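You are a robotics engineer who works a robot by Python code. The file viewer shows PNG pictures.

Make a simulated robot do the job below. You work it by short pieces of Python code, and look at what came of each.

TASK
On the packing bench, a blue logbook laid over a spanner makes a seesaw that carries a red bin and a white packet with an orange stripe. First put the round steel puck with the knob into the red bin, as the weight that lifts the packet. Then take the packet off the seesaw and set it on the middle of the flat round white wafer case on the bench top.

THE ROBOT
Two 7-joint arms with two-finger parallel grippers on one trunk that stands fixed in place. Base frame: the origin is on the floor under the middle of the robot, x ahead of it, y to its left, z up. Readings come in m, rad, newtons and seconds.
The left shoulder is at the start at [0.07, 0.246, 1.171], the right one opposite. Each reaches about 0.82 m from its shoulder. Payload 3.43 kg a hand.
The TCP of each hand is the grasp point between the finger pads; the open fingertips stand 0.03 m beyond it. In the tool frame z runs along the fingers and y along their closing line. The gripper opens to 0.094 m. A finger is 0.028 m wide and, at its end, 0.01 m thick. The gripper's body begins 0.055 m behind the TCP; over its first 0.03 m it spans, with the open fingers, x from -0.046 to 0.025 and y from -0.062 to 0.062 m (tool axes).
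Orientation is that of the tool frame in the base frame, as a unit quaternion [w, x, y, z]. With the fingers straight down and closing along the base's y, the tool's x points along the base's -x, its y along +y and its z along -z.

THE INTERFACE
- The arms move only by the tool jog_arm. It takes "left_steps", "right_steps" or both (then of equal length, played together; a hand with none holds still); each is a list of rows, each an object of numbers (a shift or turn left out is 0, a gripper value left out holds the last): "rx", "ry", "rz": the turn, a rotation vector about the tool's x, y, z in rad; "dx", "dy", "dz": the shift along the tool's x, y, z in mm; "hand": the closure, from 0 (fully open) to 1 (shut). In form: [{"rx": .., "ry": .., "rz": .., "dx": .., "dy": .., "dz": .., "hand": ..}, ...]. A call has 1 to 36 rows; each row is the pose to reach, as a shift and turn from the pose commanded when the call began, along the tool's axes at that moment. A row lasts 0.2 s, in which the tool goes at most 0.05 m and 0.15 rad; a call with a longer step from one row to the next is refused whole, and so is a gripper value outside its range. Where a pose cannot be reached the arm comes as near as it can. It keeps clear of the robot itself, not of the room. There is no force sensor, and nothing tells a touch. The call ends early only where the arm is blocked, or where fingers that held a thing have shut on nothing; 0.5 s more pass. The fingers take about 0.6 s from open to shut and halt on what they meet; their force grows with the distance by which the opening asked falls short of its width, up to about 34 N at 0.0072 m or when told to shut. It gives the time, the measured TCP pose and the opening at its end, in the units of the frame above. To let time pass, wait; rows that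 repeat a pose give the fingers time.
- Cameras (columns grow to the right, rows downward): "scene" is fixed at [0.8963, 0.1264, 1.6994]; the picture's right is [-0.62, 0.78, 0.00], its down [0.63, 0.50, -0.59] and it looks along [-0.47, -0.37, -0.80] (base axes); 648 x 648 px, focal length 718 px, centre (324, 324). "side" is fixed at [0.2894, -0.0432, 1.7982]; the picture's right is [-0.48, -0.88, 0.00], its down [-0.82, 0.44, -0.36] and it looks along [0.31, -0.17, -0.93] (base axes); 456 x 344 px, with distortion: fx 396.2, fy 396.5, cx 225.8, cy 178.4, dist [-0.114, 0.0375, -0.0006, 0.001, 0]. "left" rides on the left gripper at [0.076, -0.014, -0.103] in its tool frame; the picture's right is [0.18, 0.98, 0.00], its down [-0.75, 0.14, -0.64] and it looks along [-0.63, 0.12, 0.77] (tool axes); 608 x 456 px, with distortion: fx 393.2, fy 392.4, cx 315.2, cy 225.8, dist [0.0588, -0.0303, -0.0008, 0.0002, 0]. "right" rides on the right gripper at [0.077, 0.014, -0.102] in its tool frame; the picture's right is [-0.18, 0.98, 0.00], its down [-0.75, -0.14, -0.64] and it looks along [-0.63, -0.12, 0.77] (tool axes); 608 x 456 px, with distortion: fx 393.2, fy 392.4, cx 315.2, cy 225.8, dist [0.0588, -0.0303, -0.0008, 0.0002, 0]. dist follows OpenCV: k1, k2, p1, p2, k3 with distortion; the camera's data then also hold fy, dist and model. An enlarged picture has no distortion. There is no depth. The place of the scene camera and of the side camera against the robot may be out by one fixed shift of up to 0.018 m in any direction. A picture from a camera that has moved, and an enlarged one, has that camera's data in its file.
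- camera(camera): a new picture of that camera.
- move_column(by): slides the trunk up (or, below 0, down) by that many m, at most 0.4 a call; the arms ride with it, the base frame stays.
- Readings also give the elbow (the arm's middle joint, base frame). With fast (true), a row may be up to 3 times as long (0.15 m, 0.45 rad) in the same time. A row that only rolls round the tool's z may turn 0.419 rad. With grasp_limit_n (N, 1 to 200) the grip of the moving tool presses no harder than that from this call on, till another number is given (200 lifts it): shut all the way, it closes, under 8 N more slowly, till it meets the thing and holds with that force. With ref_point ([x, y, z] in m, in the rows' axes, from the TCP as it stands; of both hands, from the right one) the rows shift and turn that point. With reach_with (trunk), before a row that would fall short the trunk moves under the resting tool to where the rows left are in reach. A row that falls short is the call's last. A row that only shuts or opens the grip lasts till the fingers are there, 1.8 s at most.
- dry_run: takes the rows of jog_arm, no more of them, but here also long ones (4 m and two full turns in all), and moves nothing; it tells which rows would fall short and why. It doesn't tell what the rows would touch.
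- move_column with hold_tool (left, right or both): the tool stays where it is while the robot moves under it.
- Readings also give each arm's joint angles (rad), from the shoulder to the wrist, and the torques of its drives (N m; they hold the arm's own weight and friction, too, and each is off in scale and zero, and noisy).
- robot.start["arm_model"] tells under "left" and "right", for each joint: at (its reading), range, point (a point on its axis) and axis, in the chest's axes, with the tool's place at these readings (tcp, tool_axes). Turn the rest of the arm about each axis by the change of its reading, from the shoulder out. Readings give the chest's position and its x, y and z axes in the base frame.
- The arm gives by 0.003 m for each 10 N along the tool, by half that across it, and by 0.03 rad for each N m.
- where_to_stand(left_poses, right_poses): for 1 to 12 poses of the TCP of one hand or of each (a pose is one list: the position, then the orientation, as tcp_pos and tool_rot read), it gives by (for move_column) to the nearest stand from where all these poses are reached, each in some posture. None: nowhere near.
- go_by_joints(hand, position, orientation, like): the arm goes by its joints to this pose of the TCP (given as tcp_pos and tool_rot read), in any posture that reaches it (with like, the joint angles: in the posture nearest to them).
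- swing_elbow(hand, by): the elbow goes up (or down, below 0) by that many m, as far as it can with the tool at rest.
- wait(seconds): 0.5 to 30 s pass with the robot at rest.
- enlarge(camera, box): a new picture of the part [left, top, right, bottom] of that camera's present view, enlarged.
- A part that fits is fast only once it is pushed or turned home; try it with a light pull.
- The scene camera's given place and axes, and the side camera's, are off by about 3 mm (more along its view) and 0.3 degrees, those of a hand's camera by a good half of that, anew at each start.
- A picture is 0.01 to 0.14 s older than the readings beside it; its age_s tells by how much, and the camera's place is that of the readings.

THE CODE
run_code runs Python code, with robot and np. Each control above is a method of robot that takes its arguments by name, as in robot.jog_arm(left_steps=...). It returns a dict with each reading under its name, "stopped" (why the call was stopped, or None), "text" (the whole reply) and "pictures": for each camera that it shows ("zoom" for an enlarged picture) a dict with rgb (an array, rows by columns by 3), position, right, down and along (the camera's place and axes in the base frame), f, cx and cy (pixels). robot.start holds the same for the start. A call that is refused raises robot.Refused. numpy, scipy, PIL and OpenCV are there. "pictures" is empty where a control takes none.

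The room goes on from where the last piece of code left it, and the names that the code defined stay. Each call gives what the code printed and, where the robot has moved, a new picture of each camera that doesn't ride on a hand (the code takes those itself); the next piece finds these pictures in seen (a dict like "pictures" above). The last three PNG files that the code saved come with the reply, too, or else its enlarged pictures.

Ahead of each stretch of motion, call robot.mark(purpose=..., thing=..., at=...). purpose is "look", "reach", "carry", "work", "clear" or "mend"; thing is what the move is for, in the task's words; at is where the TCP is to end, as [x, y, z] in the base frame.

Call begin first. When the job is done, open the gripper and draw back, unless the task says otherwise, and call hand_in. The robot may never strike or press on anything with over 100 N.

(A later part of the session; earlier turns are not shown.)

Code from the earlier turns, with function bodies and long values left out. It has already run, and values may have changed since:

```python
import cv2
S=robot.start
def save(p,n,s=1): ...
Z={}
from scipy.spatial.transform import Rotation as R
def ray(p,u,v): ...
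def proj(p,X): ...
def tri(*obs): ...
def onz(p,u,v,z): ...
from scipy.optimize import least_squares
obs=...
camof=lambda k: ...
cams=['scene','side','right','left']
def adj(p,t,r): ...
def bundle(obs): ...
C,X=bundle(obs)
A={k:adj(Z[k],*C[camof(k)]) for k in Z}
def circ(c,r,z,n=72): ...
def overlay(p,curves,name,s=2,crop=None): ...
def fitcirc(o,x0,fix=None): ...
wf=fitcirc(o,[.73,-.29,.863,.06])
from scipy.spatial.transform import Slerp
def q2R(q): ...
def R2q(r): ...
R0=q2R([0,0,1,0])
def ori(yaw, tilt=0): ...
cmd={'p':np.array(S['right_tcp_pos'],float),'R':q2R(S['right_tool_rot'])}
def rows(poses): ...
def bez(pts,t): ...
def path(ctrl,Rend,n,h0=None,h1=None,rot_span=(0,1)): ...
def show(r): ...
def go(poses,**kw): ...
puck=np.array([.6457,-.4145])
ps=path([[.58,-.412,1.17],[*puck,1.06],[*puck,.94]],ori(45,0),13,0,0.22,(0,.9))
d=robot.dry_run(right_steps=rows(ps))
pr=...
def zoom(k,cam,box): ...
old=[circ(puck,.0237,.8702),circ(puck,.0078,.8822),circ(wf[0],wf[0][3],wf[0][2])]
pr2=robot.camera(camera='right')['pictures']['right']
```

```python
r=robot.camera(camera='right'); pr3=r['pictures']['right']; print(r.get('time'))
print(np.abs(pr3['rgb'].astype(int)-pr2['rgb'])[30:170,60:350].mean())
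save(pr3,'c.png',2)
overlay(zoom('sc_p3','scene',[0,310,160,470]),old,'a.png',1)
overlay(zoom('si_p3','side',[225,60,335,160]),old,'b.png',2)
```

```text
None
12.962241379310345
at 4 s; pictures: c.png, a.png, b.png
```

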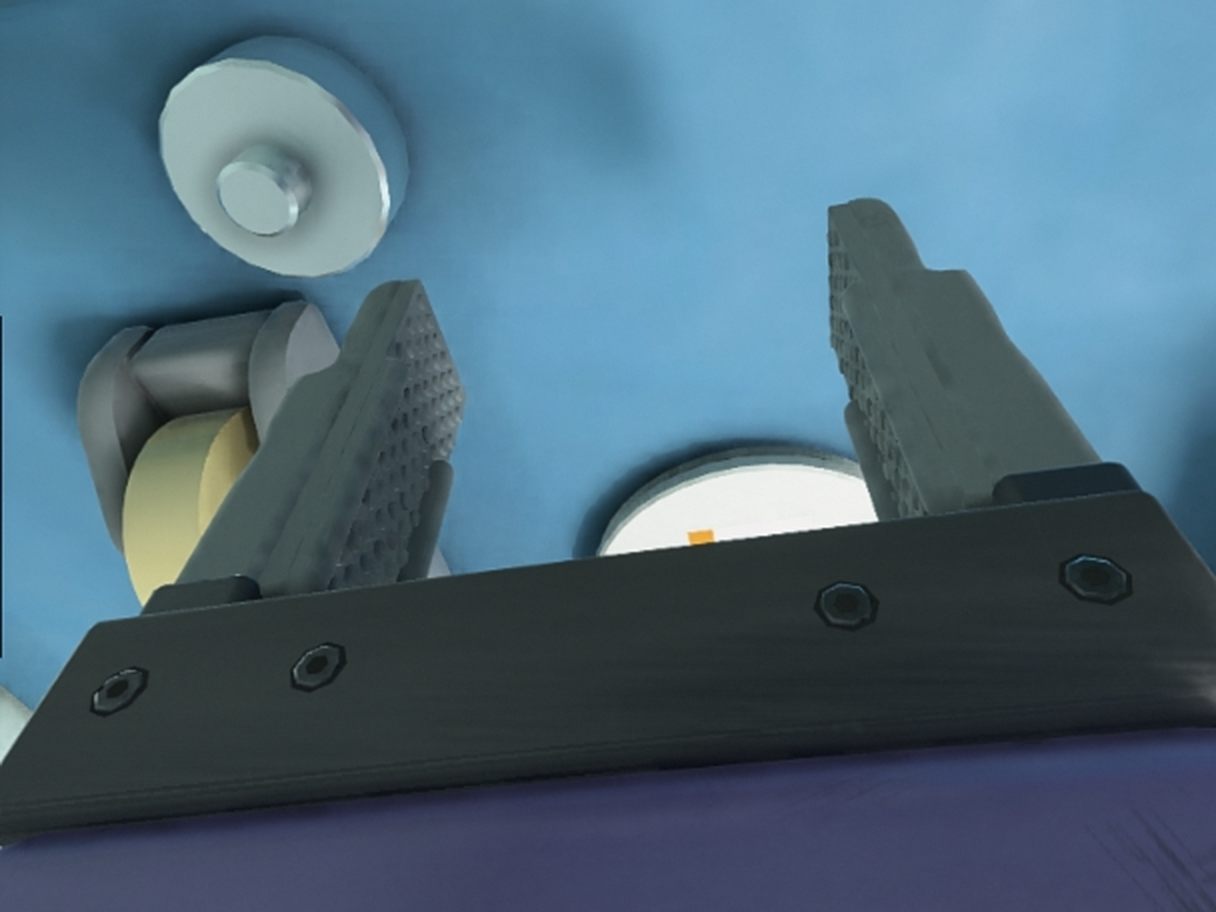

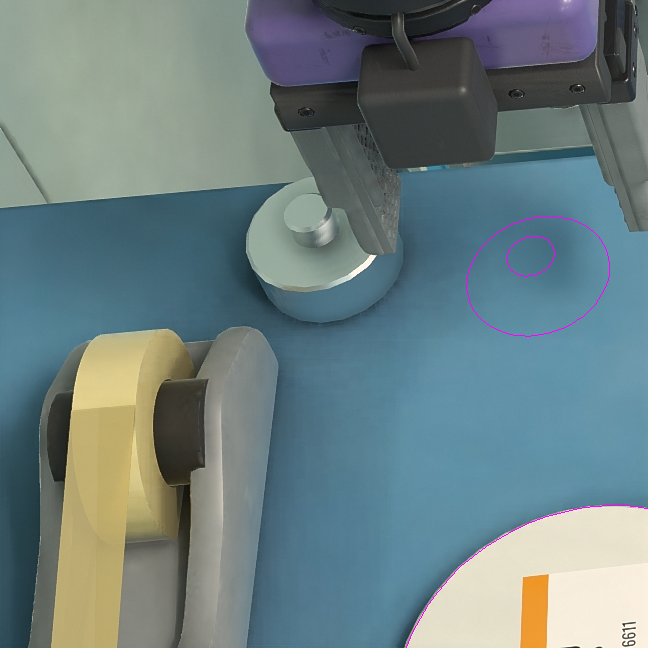

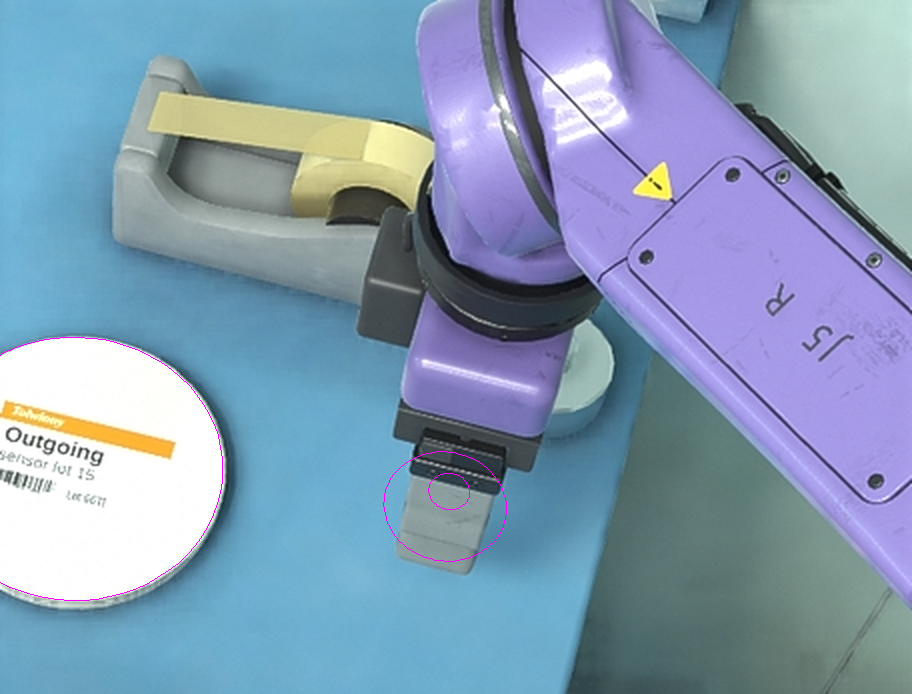

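```python
print('p2 knob',onz(A['sc_p2'],56,63,.8822),'p3 knob',onz(A['sc_p3'],306,213,.8822))
print(tri((A['sc_p3'],306,213),(pr3,255/2,199/2)))
print(onz(pr3,255/2,199/2,.8822))
pr4=robot.camera(camera='right')['pictures']['right']
print(np.abs(pr3['rgb'].astype(int)-pr4['rgb'])[30:170,60:350].mean())
k=onz(pr3,255/2,199/2,.8822)
overlay(pr4,[circ(k,.0237,.8702),circ(k,.0237,.8504),circ(k,.0078,.8822),circ(wf[0],wf[0][3],wf[0][2])],'c.png')
overlay(zoom('sc_p4','scene',[0,310,160,470]),[circ(k,.0237,.8702),circ(k,.0237,.8504),circ(k,.0078,.8822)],'a.png',1)
print('dispenser corner',onz(A['si_puck'],715/2,154/2,.851),onz(A['r_puck'],80/2,603/2,.851),onz(pr3,305/2,302/2,.851),onz(pr3,135/2,327/2,.851))
print('edge',onz(A['sc_p3'],0,208,.85),onz(A['sc_p3'],590,156,.85))
```

```text
p2 knob [ 0.6813 -0.4864  0.8822] p3 knob [ 0.6814 -0.4863  0.8822]
(array([ 0.6805, -0.4881,  0.8791]), [0.4, 0.4])
[ 0.6782 -0.4873  0.8822]
11.508538587848932
dispenser corner [ 0.7195 -0.4701  0.851 ] [ 0.7201 -0.4695  0.851 ] [ 0.7183 -0.4728  0.851 ] [ 0.7526 -0.508   0.851 ]
edge [ 0.7389 -0.595   0.85  ] [ 0.5942 -0.4505  0.85  ]
at 4 s; pictures: c.png, a.png
```

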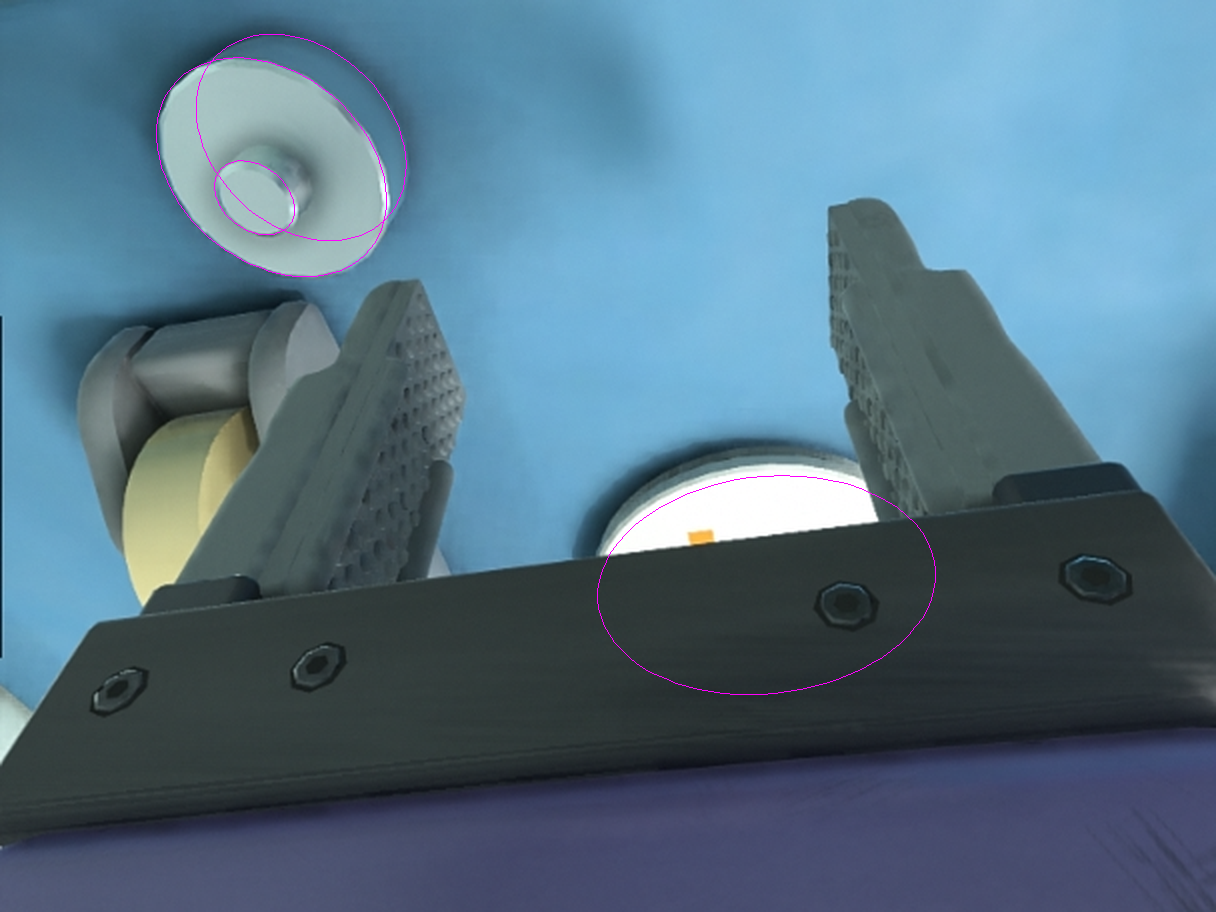

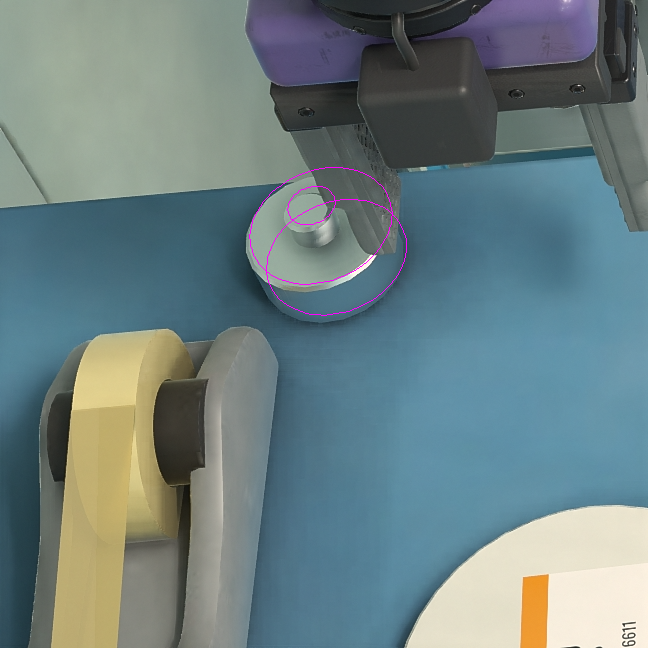

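```python
zoom('r_p5','right',[60,0,240,150]); save(Z['r_p5'],'a.png',2)
zoom('r_w5','right',[280,200,450,300]); save(Z['r_w5'],'b.png',2)
print('tape top',tri((A['sc_p3'],135,405),(A['si_p3'],365/2,160/2)))
puck=np.array([.680,-.4875])
for y,t in [(10,15),(10,17),(20,17),(25,20),(45,20)]:
    Rg=ori(y,t); z=Rg.apply([0,0,1]); g=np.array([*puck,.860])-z*.023
    print(y,t,g,robot.dry_run(right_steps=rows([(g+[0,0,.05],Rg,None),(g,Rg,None),(g+[0,0,.05],Rg,None)]))['text'])
```

```text
tape top (array([ 0.7698, -0.4459,  0.9185]), [0.8, 0.8])
10 15 [ 0.6741 -0.4885  0.8822] every row is in reach
10 17 [ 0.6734 -0.4887  0.882 ] every row is in reach
20 17 [ 0.6737 -0.4898  0.882 ] every row is in reach
25 20 [ 0.6729 -0.4908  0.8816] every row is in reach
45 20 [ 0.6744 -0.4931  0.8816] right hand would fall short: row 1, 2, 3 (row 1: the arm is stretched; short by 0.013 m and 0.052 rad; no clear posture reaches the last pose from here; it does with the tool turned by [-0.349, -0.349, -0.175] rad about the base axes; with reach_with the robot looks for a place from which the rows are in reach)
at 4 s; pictures: scene, side, a.png, b.png
```

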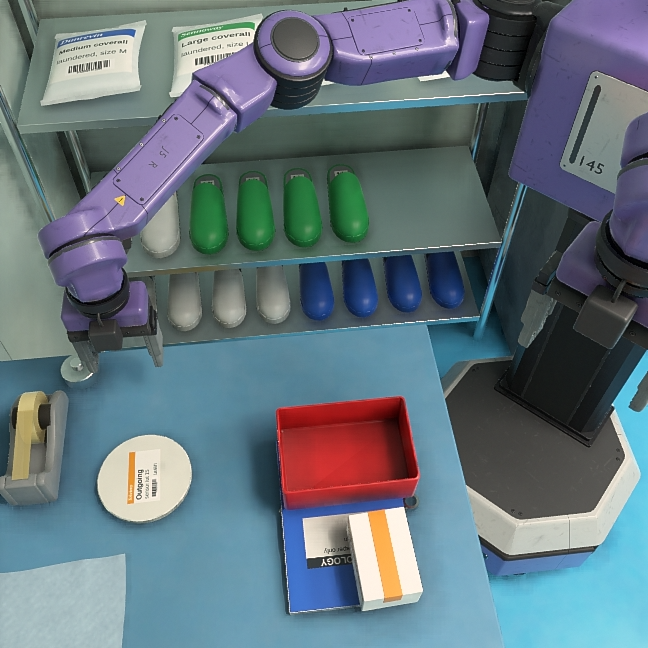

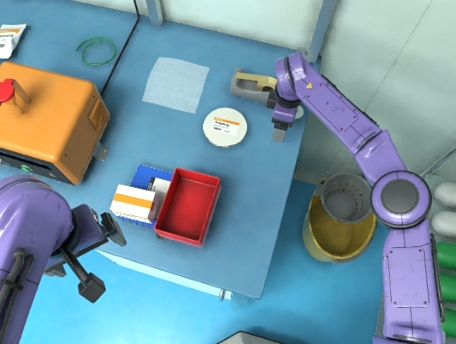

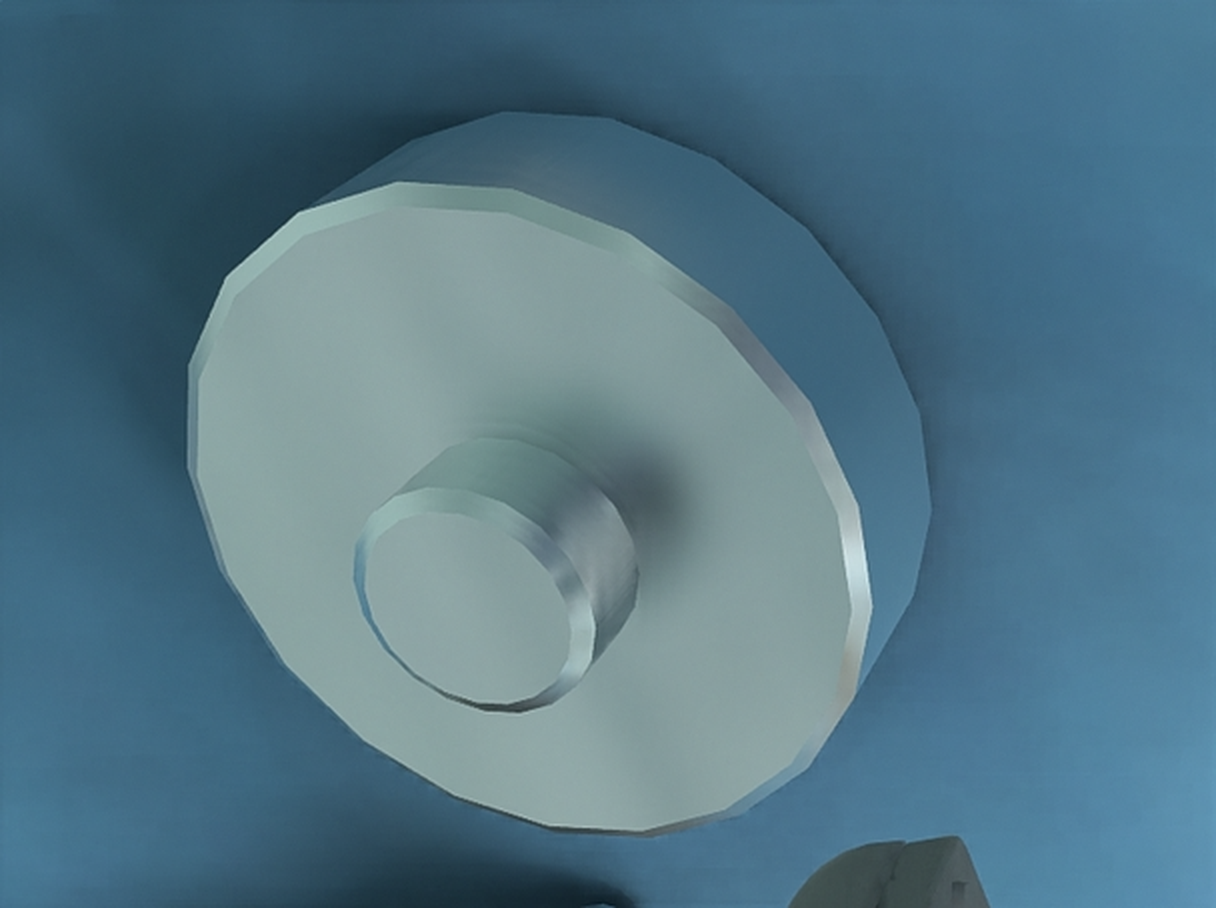

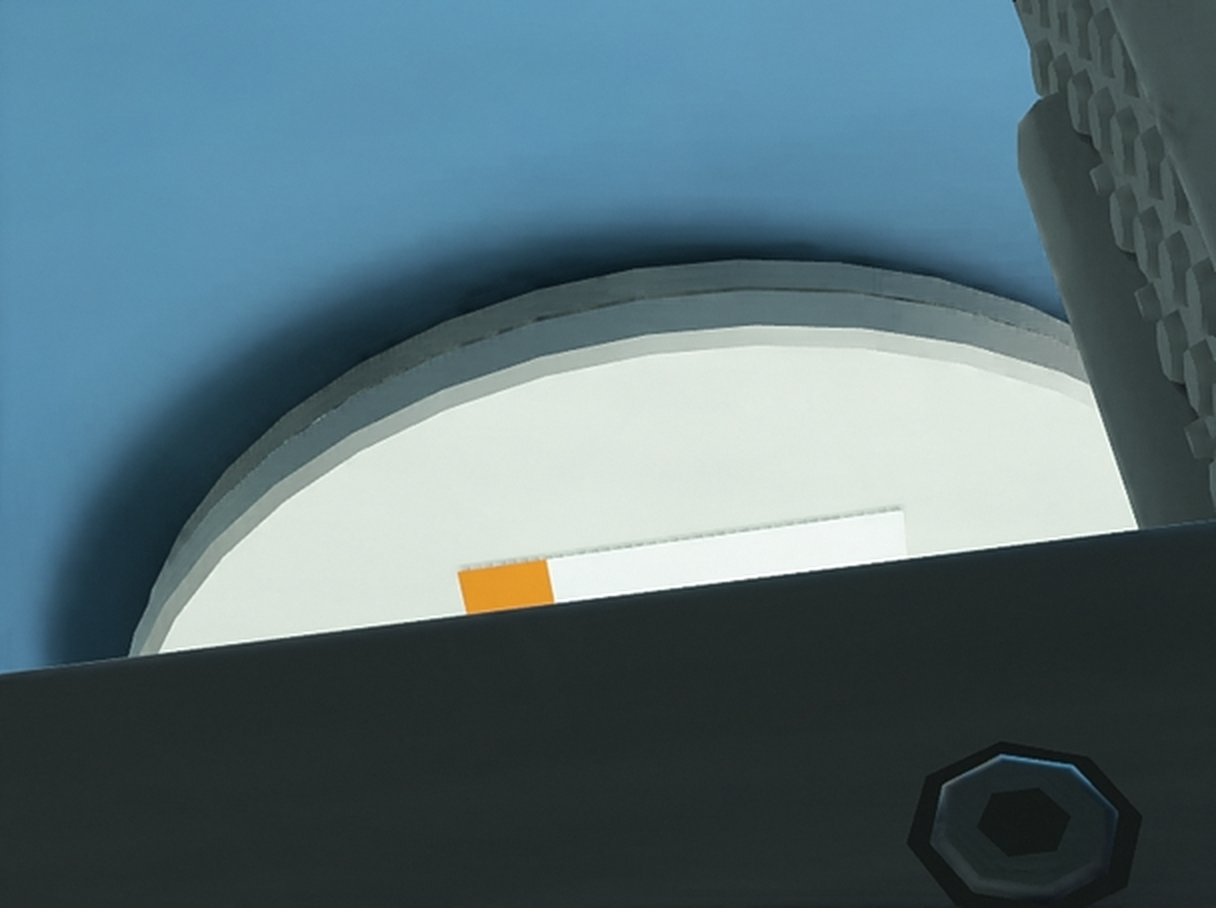

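```python
obs['knob2']=[('sc_p3',306,213),('r_p5',468/2,608/2)]
obs['lab1'].append(('r_w5',458/2,572/2)); obs['lab3'].append(('r_w5',546/2,560/2))
def adjc(p,t,r,local):
    if local:
        M=np.c_[p['right'],p['down'],p['along']]; return adj(p,M@t,M@r)
    return adj(p,t,r)
def cal(p,cam): return adjc(p,*C[cam],cam in('left','right'))
def bundle(obs):
    names=list(obs)
    X0=np.array([tri(*[(Z[k],u,v) for k,u,v in obs[n]])[0] for n in names])
    def unpack(x):
        sh=x[:3]; c={}
        for i,n in enumerate(cams): c[n]=(x[3+6*i:6+6*i]+(sh if i<2 else 0),x[6+6*i:9+6*i])
        return c,x[27:].reshape(-1,3)
    def f(x):
        c,X=unpack(x); r=list(x[:3]/0.01)
        for i in range(4):
            s=1 if i<2 else .55
            r+=list(x[3+6*i:6+6*i]/(0.0025*s))+list(x[6+6*i:9+6*i]/(0.004*s))
        for n,Xn in zip(names,X):
            for k,u,v in obs[n]:
                r+=list((proj(adjc(Z[k],*c[camof(k)],k[1]=='_'),Xn)-[u,v])/1.0)
        return np.array(r)
    s=least_squares(f,np.r_[np.zeros(27),X0.ravel()],x_scale=0.001)
    c,X=unpack(s.x)
    print('shift',s.x[:3],'rms',np.sqrt(np.mean(s.fun[27:]**2)),'prior',s.fun[:27].round(1))
    return c,dict(zip(names,X))
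C,X=bundle(obs)
for n in X: print(n,X[n])
A={k:cal(Z[k],camof(k)) for k in Z}
def zoom(k,cam,box):
    Z[k]=robot.enlarge(camera=cam,box=box)['pictures']['zoom']; A[k]=cal(Z[k],cam); return A[k]
```

```text
shift [-0.0031 -0.0115  0.0026] rms 0.5854136074594689 prior [-0.3 -1.1  0.3 -0.1  0.2  0.1  0.4  0.2  1.4 -0.  -0.5 -0.1 -0.8 -0.1
 -0.4 -0.5  0.9  0.2  0.1 -0.9 -0.2  0.8 -0.6  0.1 -0.2  0.3  1.3]
knob [ 0.6473 -0.4159  0.8795]
lab1 [ 0.7251 -0.3393  0.8602]
lab2 [ 0.7737 -0.2887  0.8608]
lab3 [ 0.7192 -0.3339  0.8605]
lab4 [ 0.768  -0.2833  0.8604]
pk1 [ 0.6329 -0.0564  0.9152]
pk2 [ 0.5845 -0.0128  0.9132]
pk3 [0.6481 0.0567 0.9085]
pk4 [0.6955 0.013  0.9087]
st1 [ 0.6013 -0.0285  0.9142]
st2 [0.6646 0.0418 0.9088]
st3 [0.6791 0.0285 0.9094]
book [ 0.7454 -0.0502  0.859 ]
ring [ 0.5502 -0.0201  0.8541]
binFL [ 0.5861 -0.2028  0.9323]
binNL [ 0.6606 -0.1282  0.9245]
binNR [ 0.5502 -0.0182  0.9274]
binFR [ 0.4741 -0.0938  0.9297]
knob2 [ 0.6829 -0.4882  0.8786]
at 4 s; pictures: none, as the robot has not moved
```

```python
puck=np.array([.682,-.488]); Rg=ori(12,17); zt=Rg.apply([0,0,1])
g=np.array([*puck,.8615])-zt*.023+[.0008,.0007,0]
pre=g+[-.003,0,.035]
ps=path([g+[-.006,0,.065],pre],Rg,8,rot_span=(0,.95))
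d=robot.dry_run(right_steps=rows(ps+[(g,Rg,None)])); print(d['text'])
if 'every row' in d['text']:
    robot.mark(purpose='reach',thing='round steel puck with the knob',at=g.tolist())
    r=go(ps)
    pr=robot.camera(camera='right')['pictures']['right']
    overlay(cal(pr,'right'),[circ(puck,.0237,.8675),circ(puck,.0237,.848),circ(puck,.0078,.879)],'r1.png')
    overlay(zoom('sc_p6','scene',[0,290,160,450]),[circ(puck,.0237,.8675)],'a.png',1)
```

```text
every row is in reach
stopped None t 5.6 tcp [0.6728, -0.4885, 0.9194] [0.146, -0.103, 0.984, 0.016] gap 0.073 
 q [1.587, 0.768, 1.194, 0.668, 1.627, 1.272, 2.407] tau [16.86, -1.4, 4.84, -3.69, 0.25, -0.11, 0.2] elbow [0.2979, -0.4299, 1.1623] chest [0.0001, -0.0007, 1.1712]
 err mm [-0.4  0.2  0.9] rot deg [ 0.06  0.13 -0.04]
at 6 s; pictures: scene, side, r1.png, a.png
```

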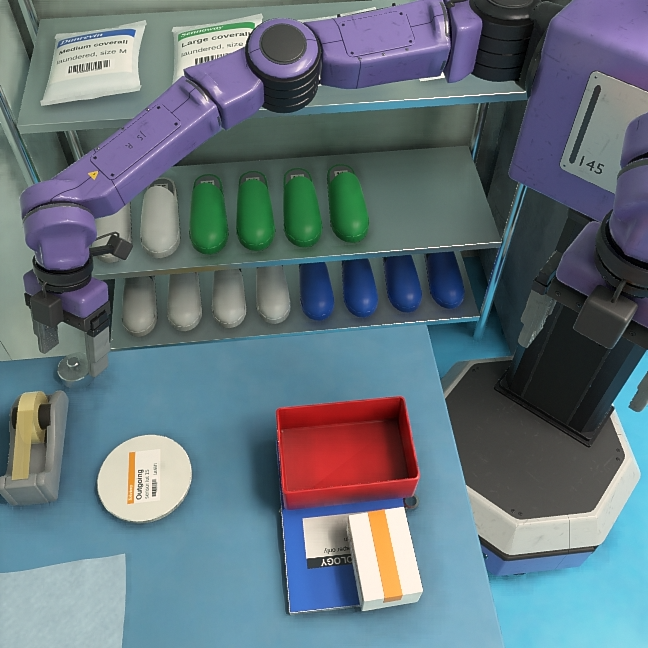

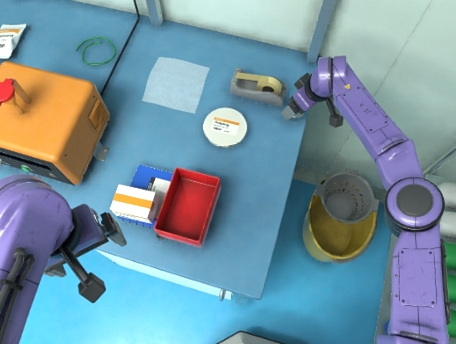

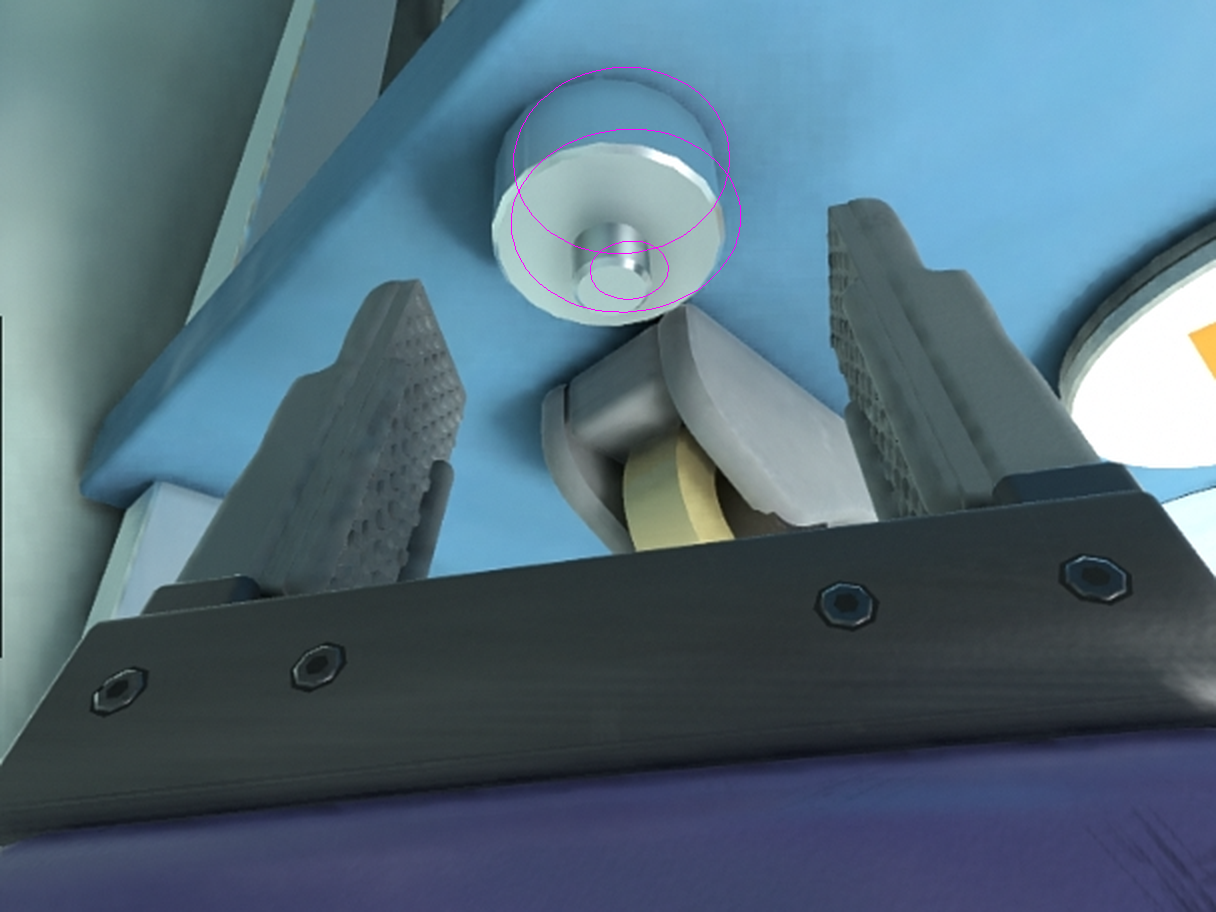

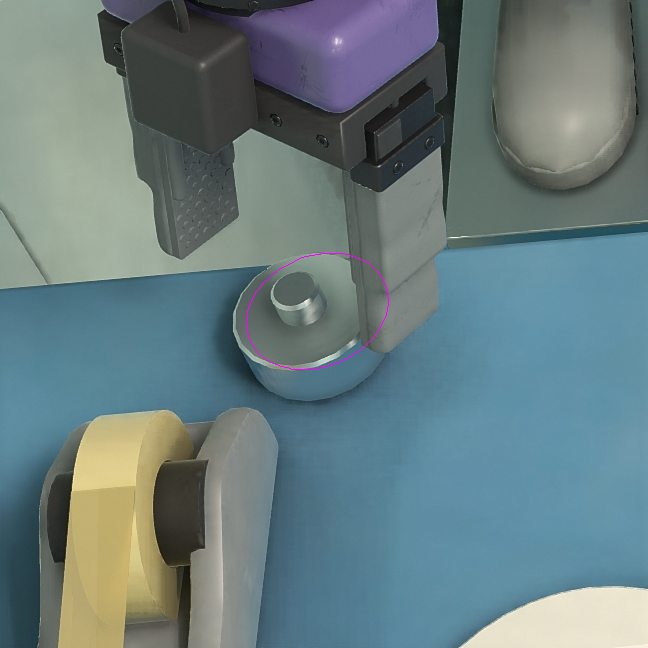

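```python
import time
k1=tri((A['sc_p6'],294,290),(cal(pr,'right'),612/2,288/2)); print(k1)
r=robot.wait(seconds=0.5); show(r)
pr5=robot.camera(camera='right')['pictures']['right']
k=k1[0]
overlay(cal(pr5,'right'),[circ(k,.0237,k[2]-.012),circ(k,.0237,k[2]-.032),circ(k,.0078,k[2])],'r1.png')
overlay(zoom('sc_p7','scene',[0,290,160,450]),[circ(k,.0237,k[2]-.012),circ(k,.0078,k[2])],'a.png',1)
f=lambda p,b:cv2.cvtColor(p['rgb'],cv2.COLOR_RGB2GRAY)[b[1]:b[3],b[0]:b[2]].astype(np.float32)
print(cv2.phaseCorrelate(f(pr,[240,30,370,160]),f(pr5,[240,30,370,160])),cv2.phaseCorrelate(f(Z['sc_p6'],[225,265,345,400]),f(Z['sc_p7'],[225,265,345,400])))
```

```text
(array([ 0.6849, -0.4914,  0.8805]), [0.1, 0.1])
stopped None t 6.1 tcp [0.6727, -0.4885, 0.9193] [0.146, -0.104, 0.984, 0.015] gap 0.073 
 q [1.587, 0.768, 1.194, 0.67, 1.627, 1.271, 2.407] tau [17.46, -0.72, 4.72, -3.2, 0.2, -0.01, 0.16] elbow [0.2979, -0.4299, 1.1623] chest [-0.0001, -0.0008, 1.1711]
((0.5396909233004124, 0.8124794952179002), 0.9875374323840985) ((0.022645457713771577, 0.49622714488334907), 0.9919660090811458)
at 6 s; pictures: scene, side, r1.png, a.png
```

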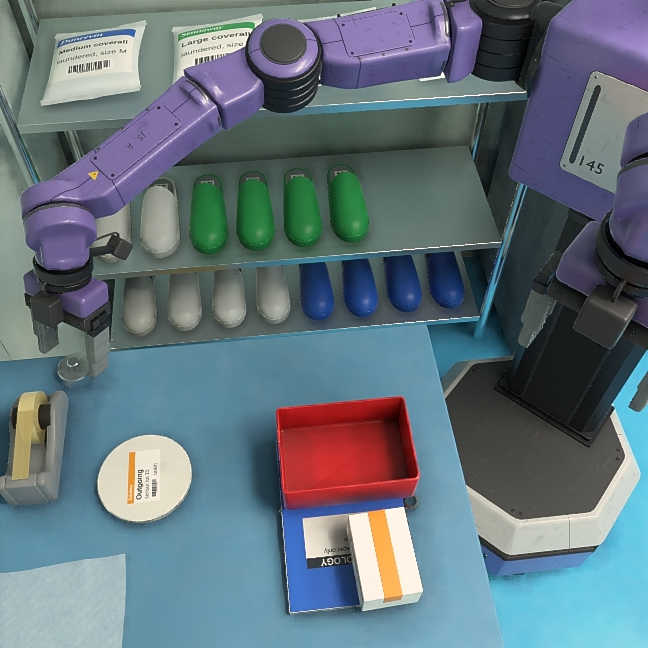

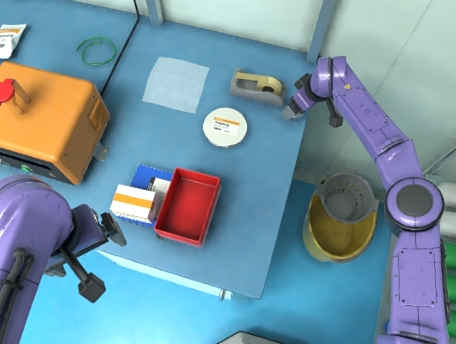

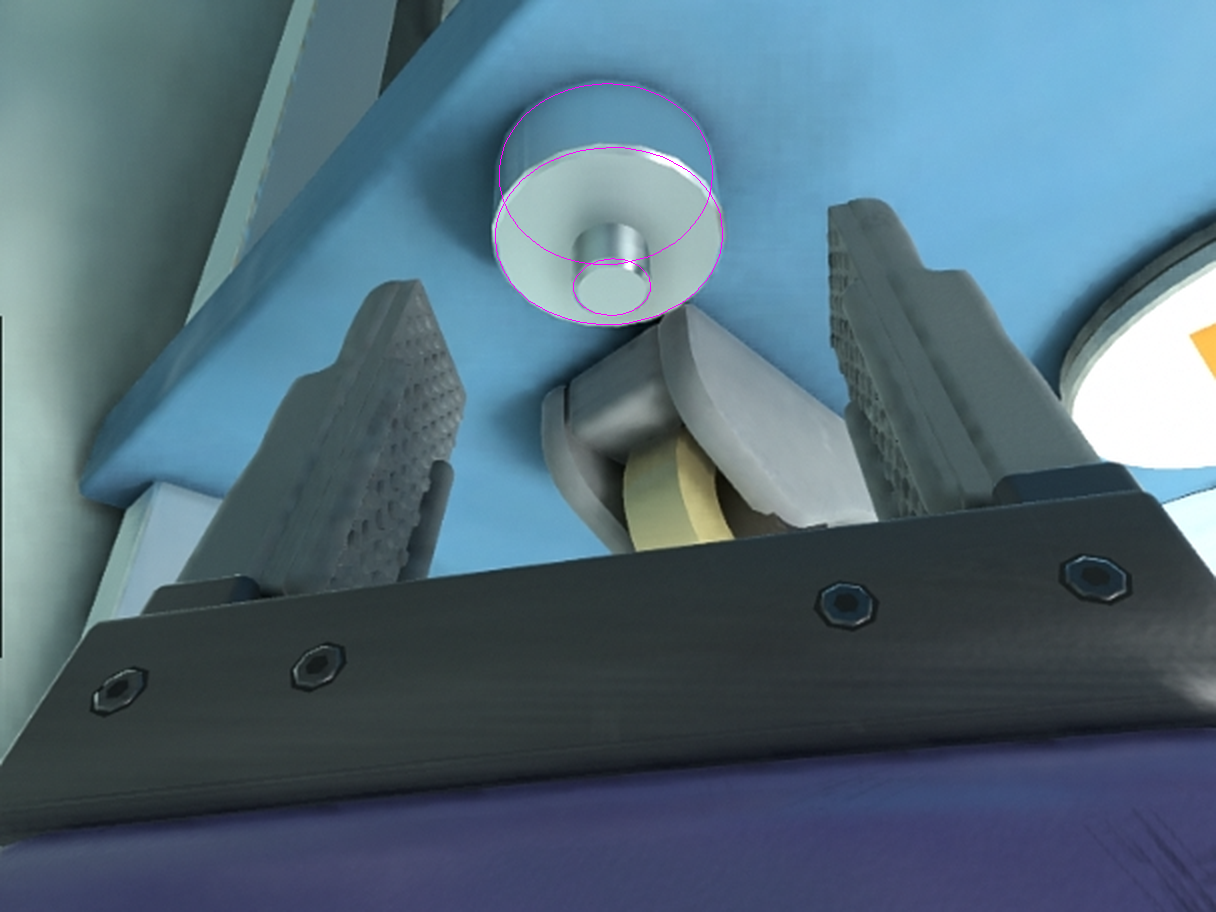

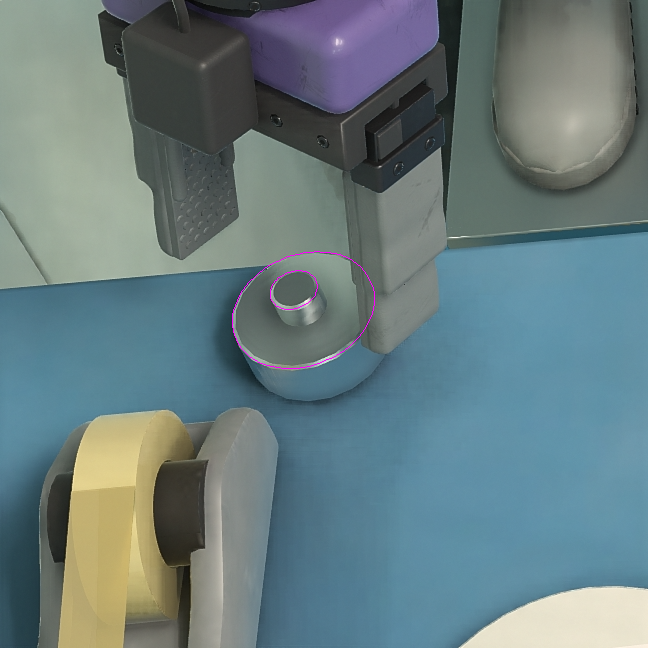

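```python
puck=np.array([.6845,-.4915])
g=np.array([*puck,.8605])-zt*.023+[.0005,0,0]
ps=path([g+[0,0,.018],g],Rg,4)+[(g,Rg,1.0)]
d=robot.dry_run(right_steps=rows(ps)); print(g,d['text'])
if 'every row' in d['text']:
    robot.mark(purpose='reach',thing='round steel puck with the knob',at=g.tolist())
    r=go(ps); rg=r
    pr=robot.camera(camera='right')['pictures']['right']; pgrip=pr
    overlay(cal(pr,'right'),[circ(puck,.0237,.868),circ(puck,.0237,.848),circ(puck,.0078,.880)],'r1.png')
    overlay(zoom('sc_p8','scene',[0,290,160,450]),[circ(puck,.0237,.868)],'a.png',1)
```

```text
[ 0.6784 -0.4929  0.8825] every row is in reach
stopped None t 8.1 tcp [0.6794, -0.4924, 0.8826] [0.147, -0.102, 0.984, 0.017] gap 0.0466 
 q [1.47, 0.667, 1.237, 0.464, 1.695, 1.25, 2.304] tau [15.53, -0.13, 3.03, -3.17, 0.27, 0.29, 0.12] elbow [0.3123, -0.4022, 1.1368] chest [-0.0005, -0.0006, 1.1712]
 err mm [1.  0.5 0.1] rot deg [ 0.2   0.03 -0.13]
at 8 s; pictures: scene, side, r1.png, a.png
```

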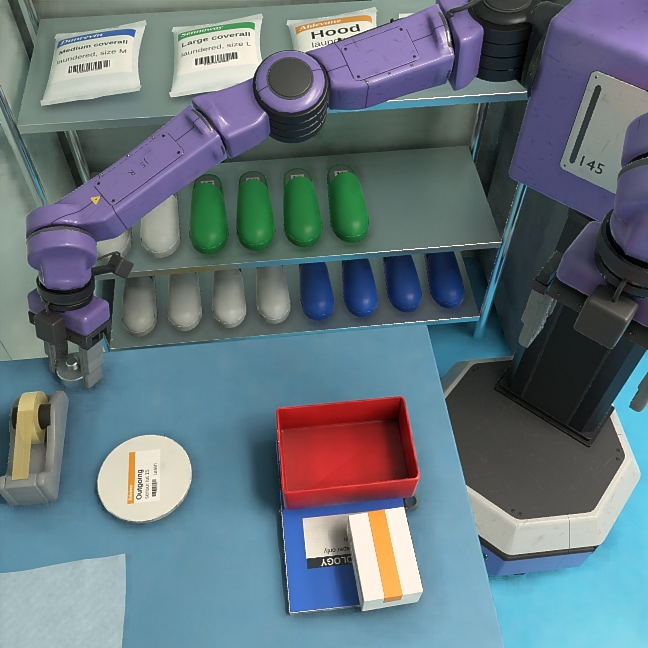

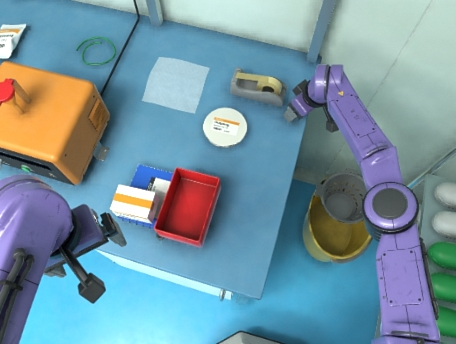

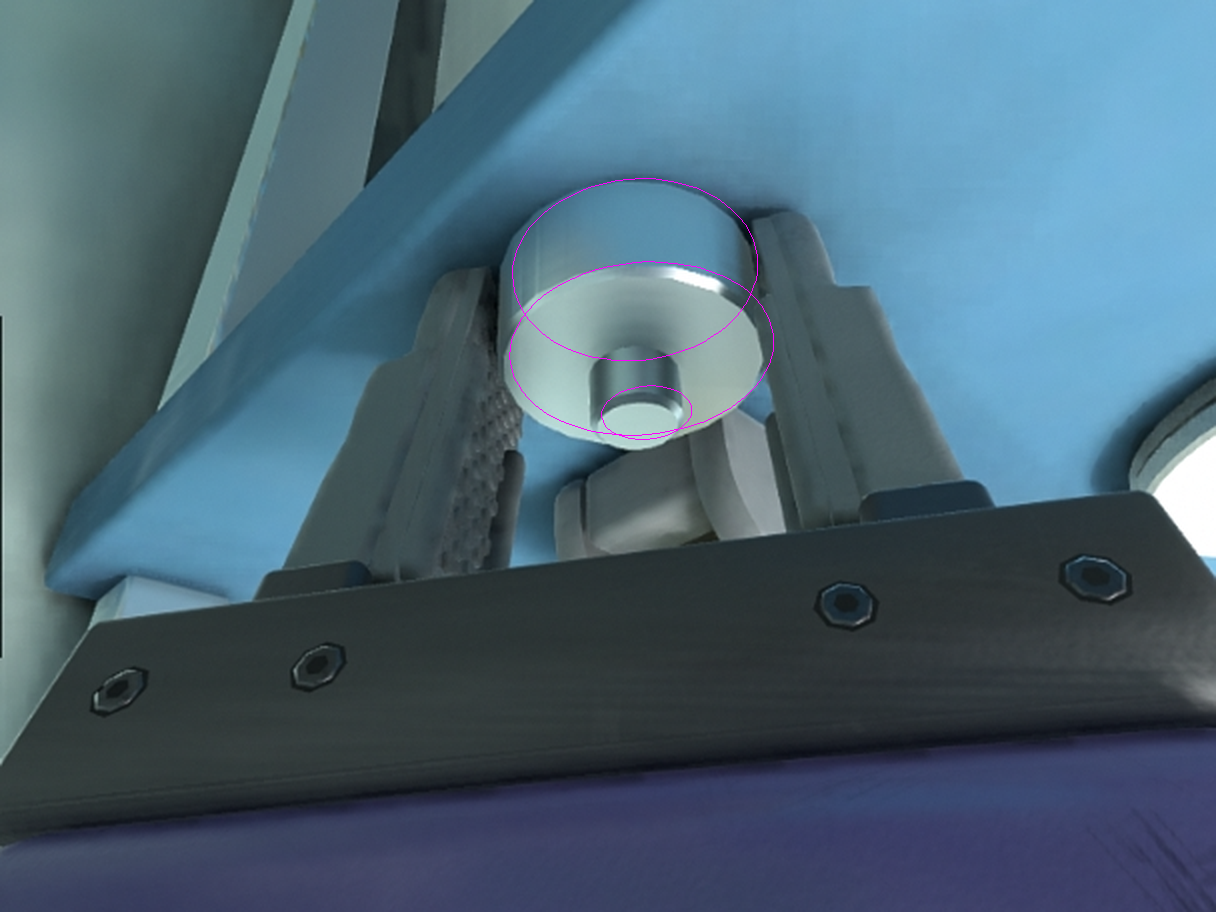

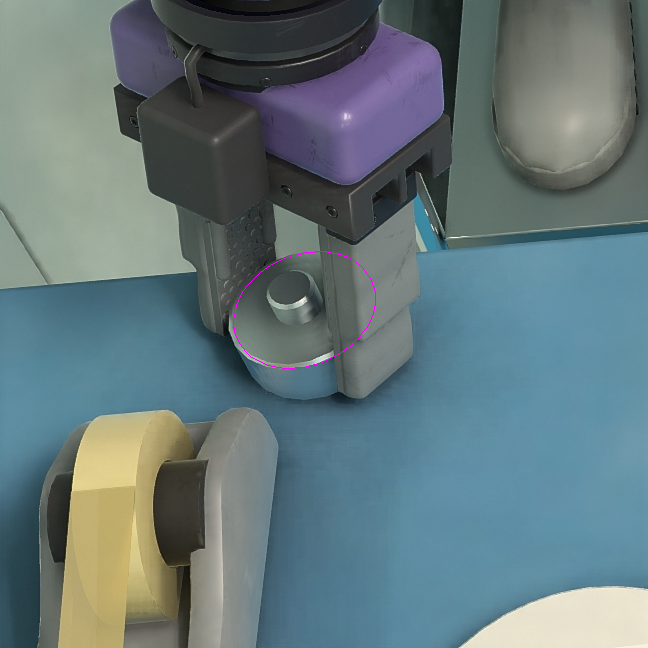

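```python
U=np.array([1,1,0])/2**.5; V=np.array([-1,1,0])/2**.5
off=q2R(rg['right_tool_rot']).inv().apply(np.array([.6848,-.4925,.848])-np.array(rg['right_tcp_pos'])); off[1]=0; print('puck bottom in tool',off)
Rb=ori(45.4,15)
tb=U*.309+V*-.483+[0,0,.871]-Rb.apply(off); print(tb)
above=tb+[0,0,.075]
ps=path([g+[-.008,0,.12],[.61,-.32,1.04],above+[0,0,.055],above],Rb,15,rot_span=(.12,.9))
for p,r_,h in ps:
    b=p+r_.apply(off); print(b.round(3),round(b@U,3),round(b@V,3))
d=robot.dry_run(right_steps=rows(ps+[(tb,Rb,None)])); print(d['text'])
if 'every row' in d['text']:
    robot.mark(purpose='carry',thing='round steel puck with the knob',at=tb.tolist())
    r=go(ps)
    pr=robot.camera(camera='right')['pictures']['right']
    b=np.array(r['right_tcp_pos'])+q2R(r['right_tool_rot']).apply(off)
    rim=[X[k] for k in('binFL','binFR','binNR','binNL','binFL')]
    tgt=U*.309+V*-.483
    overlay(cal(pr,'right'),[circ(b,.0237,b[2]),circ(b,.0237,b[2]+.02),rim,circ(tgt,.0237,.871)],'r1.png')
    overlay(zoom('sc_b1','scene',[230,340,490,620]),[rim,circ(tgt,.0237,.871)],'a.png',1)
```

```text
puck bottom in tool [0.0051 0.     0.0346]
[ 0.5572 -0.1259  0.9058]
[ 0.683 -0.491  0.857] 0.135 -0.83
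[ 0.681 -0.489  0.874] 0.136 -0.827
[ 0.676 -0.479  0.897] 0.139 -0.817
[ 0.668 -0.46   0.921] 0.147 -0.797
[ 0.657 -0.43   0.943] 0.16 -0.769
[ 0.644 -0.394  0.96 ] 0.177 -0.734
[ 0.63  -0.353  0.973] 0.196 -0.695
[ 0.616 -0.309  0.982] 0.217 -0.655
[ 0.603 -0.266  0.986] 0.238 -0.615
[ 0.59  -0.226  0.986] 0.258 -0.577
[ 0.579 -0.189  0.983] 0.276 -0.543
[ 0.57  -0.159  0.977] 0.291 -0.515
[ 0.564 -0.137  0.967] 0.302 -0.495
[ 0.561 -0.125  0.955] 0.308 -0.485
[ 0.56  -0.123  0.946] 0.309 -0.483
every row is in reach
stopped None t 11.6 tcp [0.5566, -0.1256, 0.9811] [0.121, -0.383, 0.914, 0.05] gap 0.0466 
 q [1.869, 0.684, 1.18, 1.693, 1.377, 1.285, 2.948] tau [16.4, -1.5, 9.14, -2.99, -0.03, -0.28, 0.18] elbow [0.3064, -0.4074, 1.2334] chest [0.0002, -0.001, 1.1711]
 err mm [-0.6  0.3  0.3] rot deg [-0.01 -0.09  0.06]
at 12 s; pictures: scene, side, r1.png, a.png
```

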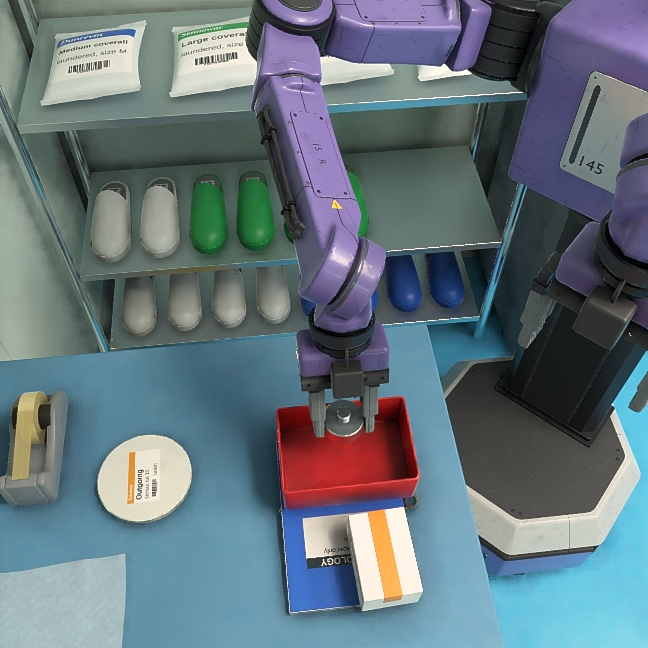

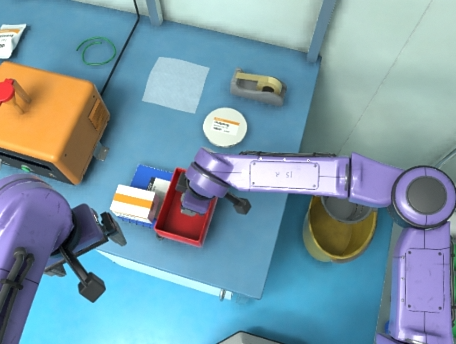

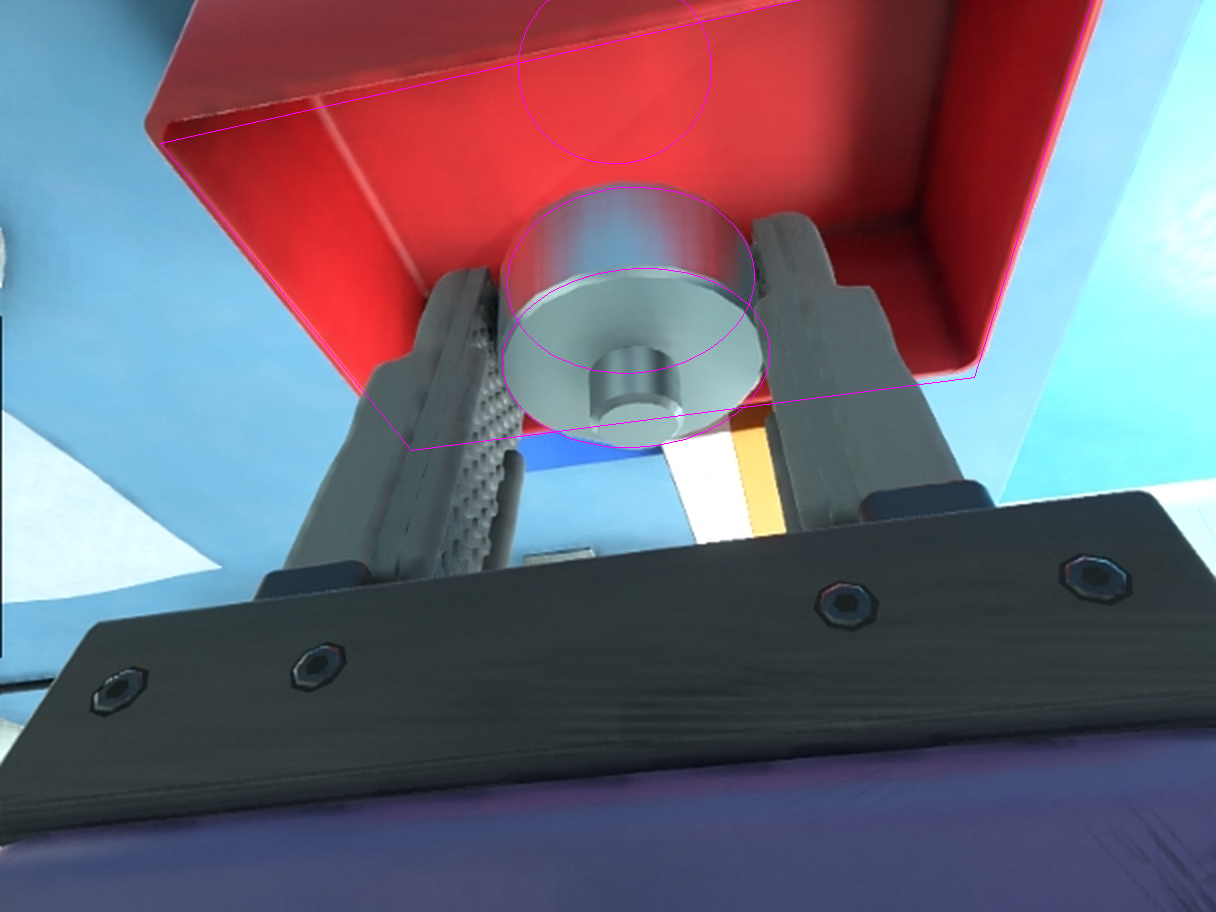

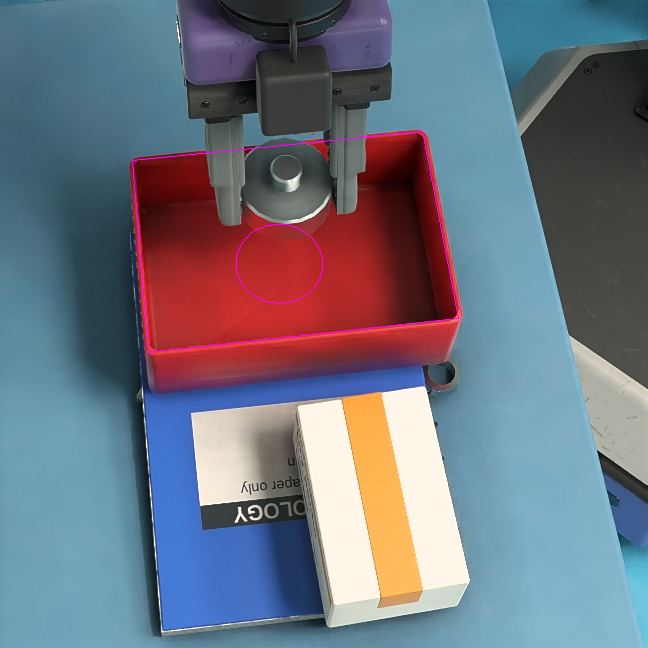

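```python
prc=cal(pr,'right')
print('floor NL',tri((A['r_bin'],738/2,505/2),(A['si_saw'],278,98),(A['l_saw'],68/2,520/2)))
for z in(.868,.872,.876,.880):
    pts=[onz(prc,316/2,100/2,z),onz(prc,420/2,286/2,z),onz(A['si_saw'],280,99,z),onz(A['si_saw'],380,125,z),onz(A['l_saw'],0,461/2,z),onz(prc,917/2,212/2,z),onz(A['sc_saw'],300,120,z),onz(A['sc_saw'],452,108,z),onz(A['r_bin'],1000/2,290/2,z)]
    print(z,[(round(p@U,4),round(p@V,4)) for p in pts])
```

```text
floor NL (array([ 0.6539, -0.1302,  0.8711]), [0.7, 0.9, 0.4])
0.868 [(np.float64(0.3018), np.float64(-0.558)), (np.float64(0.3653), np.float64(-0.5571)), (np.float64(0.3699), np.float64(-0.5556)), (np.float64(0.2816), np.float64(-0.5573)), (np.float64(0.3515), np.float64(-0.5575)), (np.float64(0.3693), np.float64(-0.4028)), (np.float64(0.2659), np.float64(-0.4771)), (np.float64(0.2673), np.float64(-0.4027)), (np.float64(0.3733), np.float64(-0.5017))]
0.872 [(np.float64(0.2997), np.float64(-0.5562)), (np.float64(0.3619), np.float64(-0.5552)), (np.float64(0.369), np.float64(-0.5543)), (np.float64(0.2811), np.float64(-0.556)), (np.float64(0.3513), np.float64(-0.5546)), (np.float64(0.3659), np.float64(-0.4042)), (np.float64(0.2681), np.float64(-0.4774)), (np.float64(0.2695), np.float64(-0.4034)), (np.float64(0.3699), np.float64(-0.5018))]
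0.876 [(np.float64(0.2977), np.float64(-0.5543)), (np.float64(0.3585), np.float64(-0.5534)), (np.float64(0.3681), np.float64(-0.5529)), (np.float64(0.2806), np.float64(-0.5546)), (np.float64(0.3512), np.float64(-0.5518)), (np.float64(0.3624), np.float64(-0.4056)), (np.float64(0.2702), np.float64(-0.4777)), (np.float64(0.2716), np.float64(-0.4041)), (np.float64(0.3665), np.float64(-0.502))]
0.88 [(np.float64(0.2956), np.float64(-0.5525)), (np.float64(0.3551), np.float64(-0.5515)), (np.float64(0.3672), np.float64(-0.5516)), (np.float64(0.2801), np.float64(-0.5533)), (np.float64(0.351), np.float64(-0.5489)), (np.float64(0.3589), np.float64(-0.407)), (np.float64(0.2723), np.float64(-0.4781)), (np.float64(0.2738), np.float64(-0.4048)), (np.float64(0.3631), np.float64(-0.5022))]
at 12 s; pictures: none, as the robot has not moved
```

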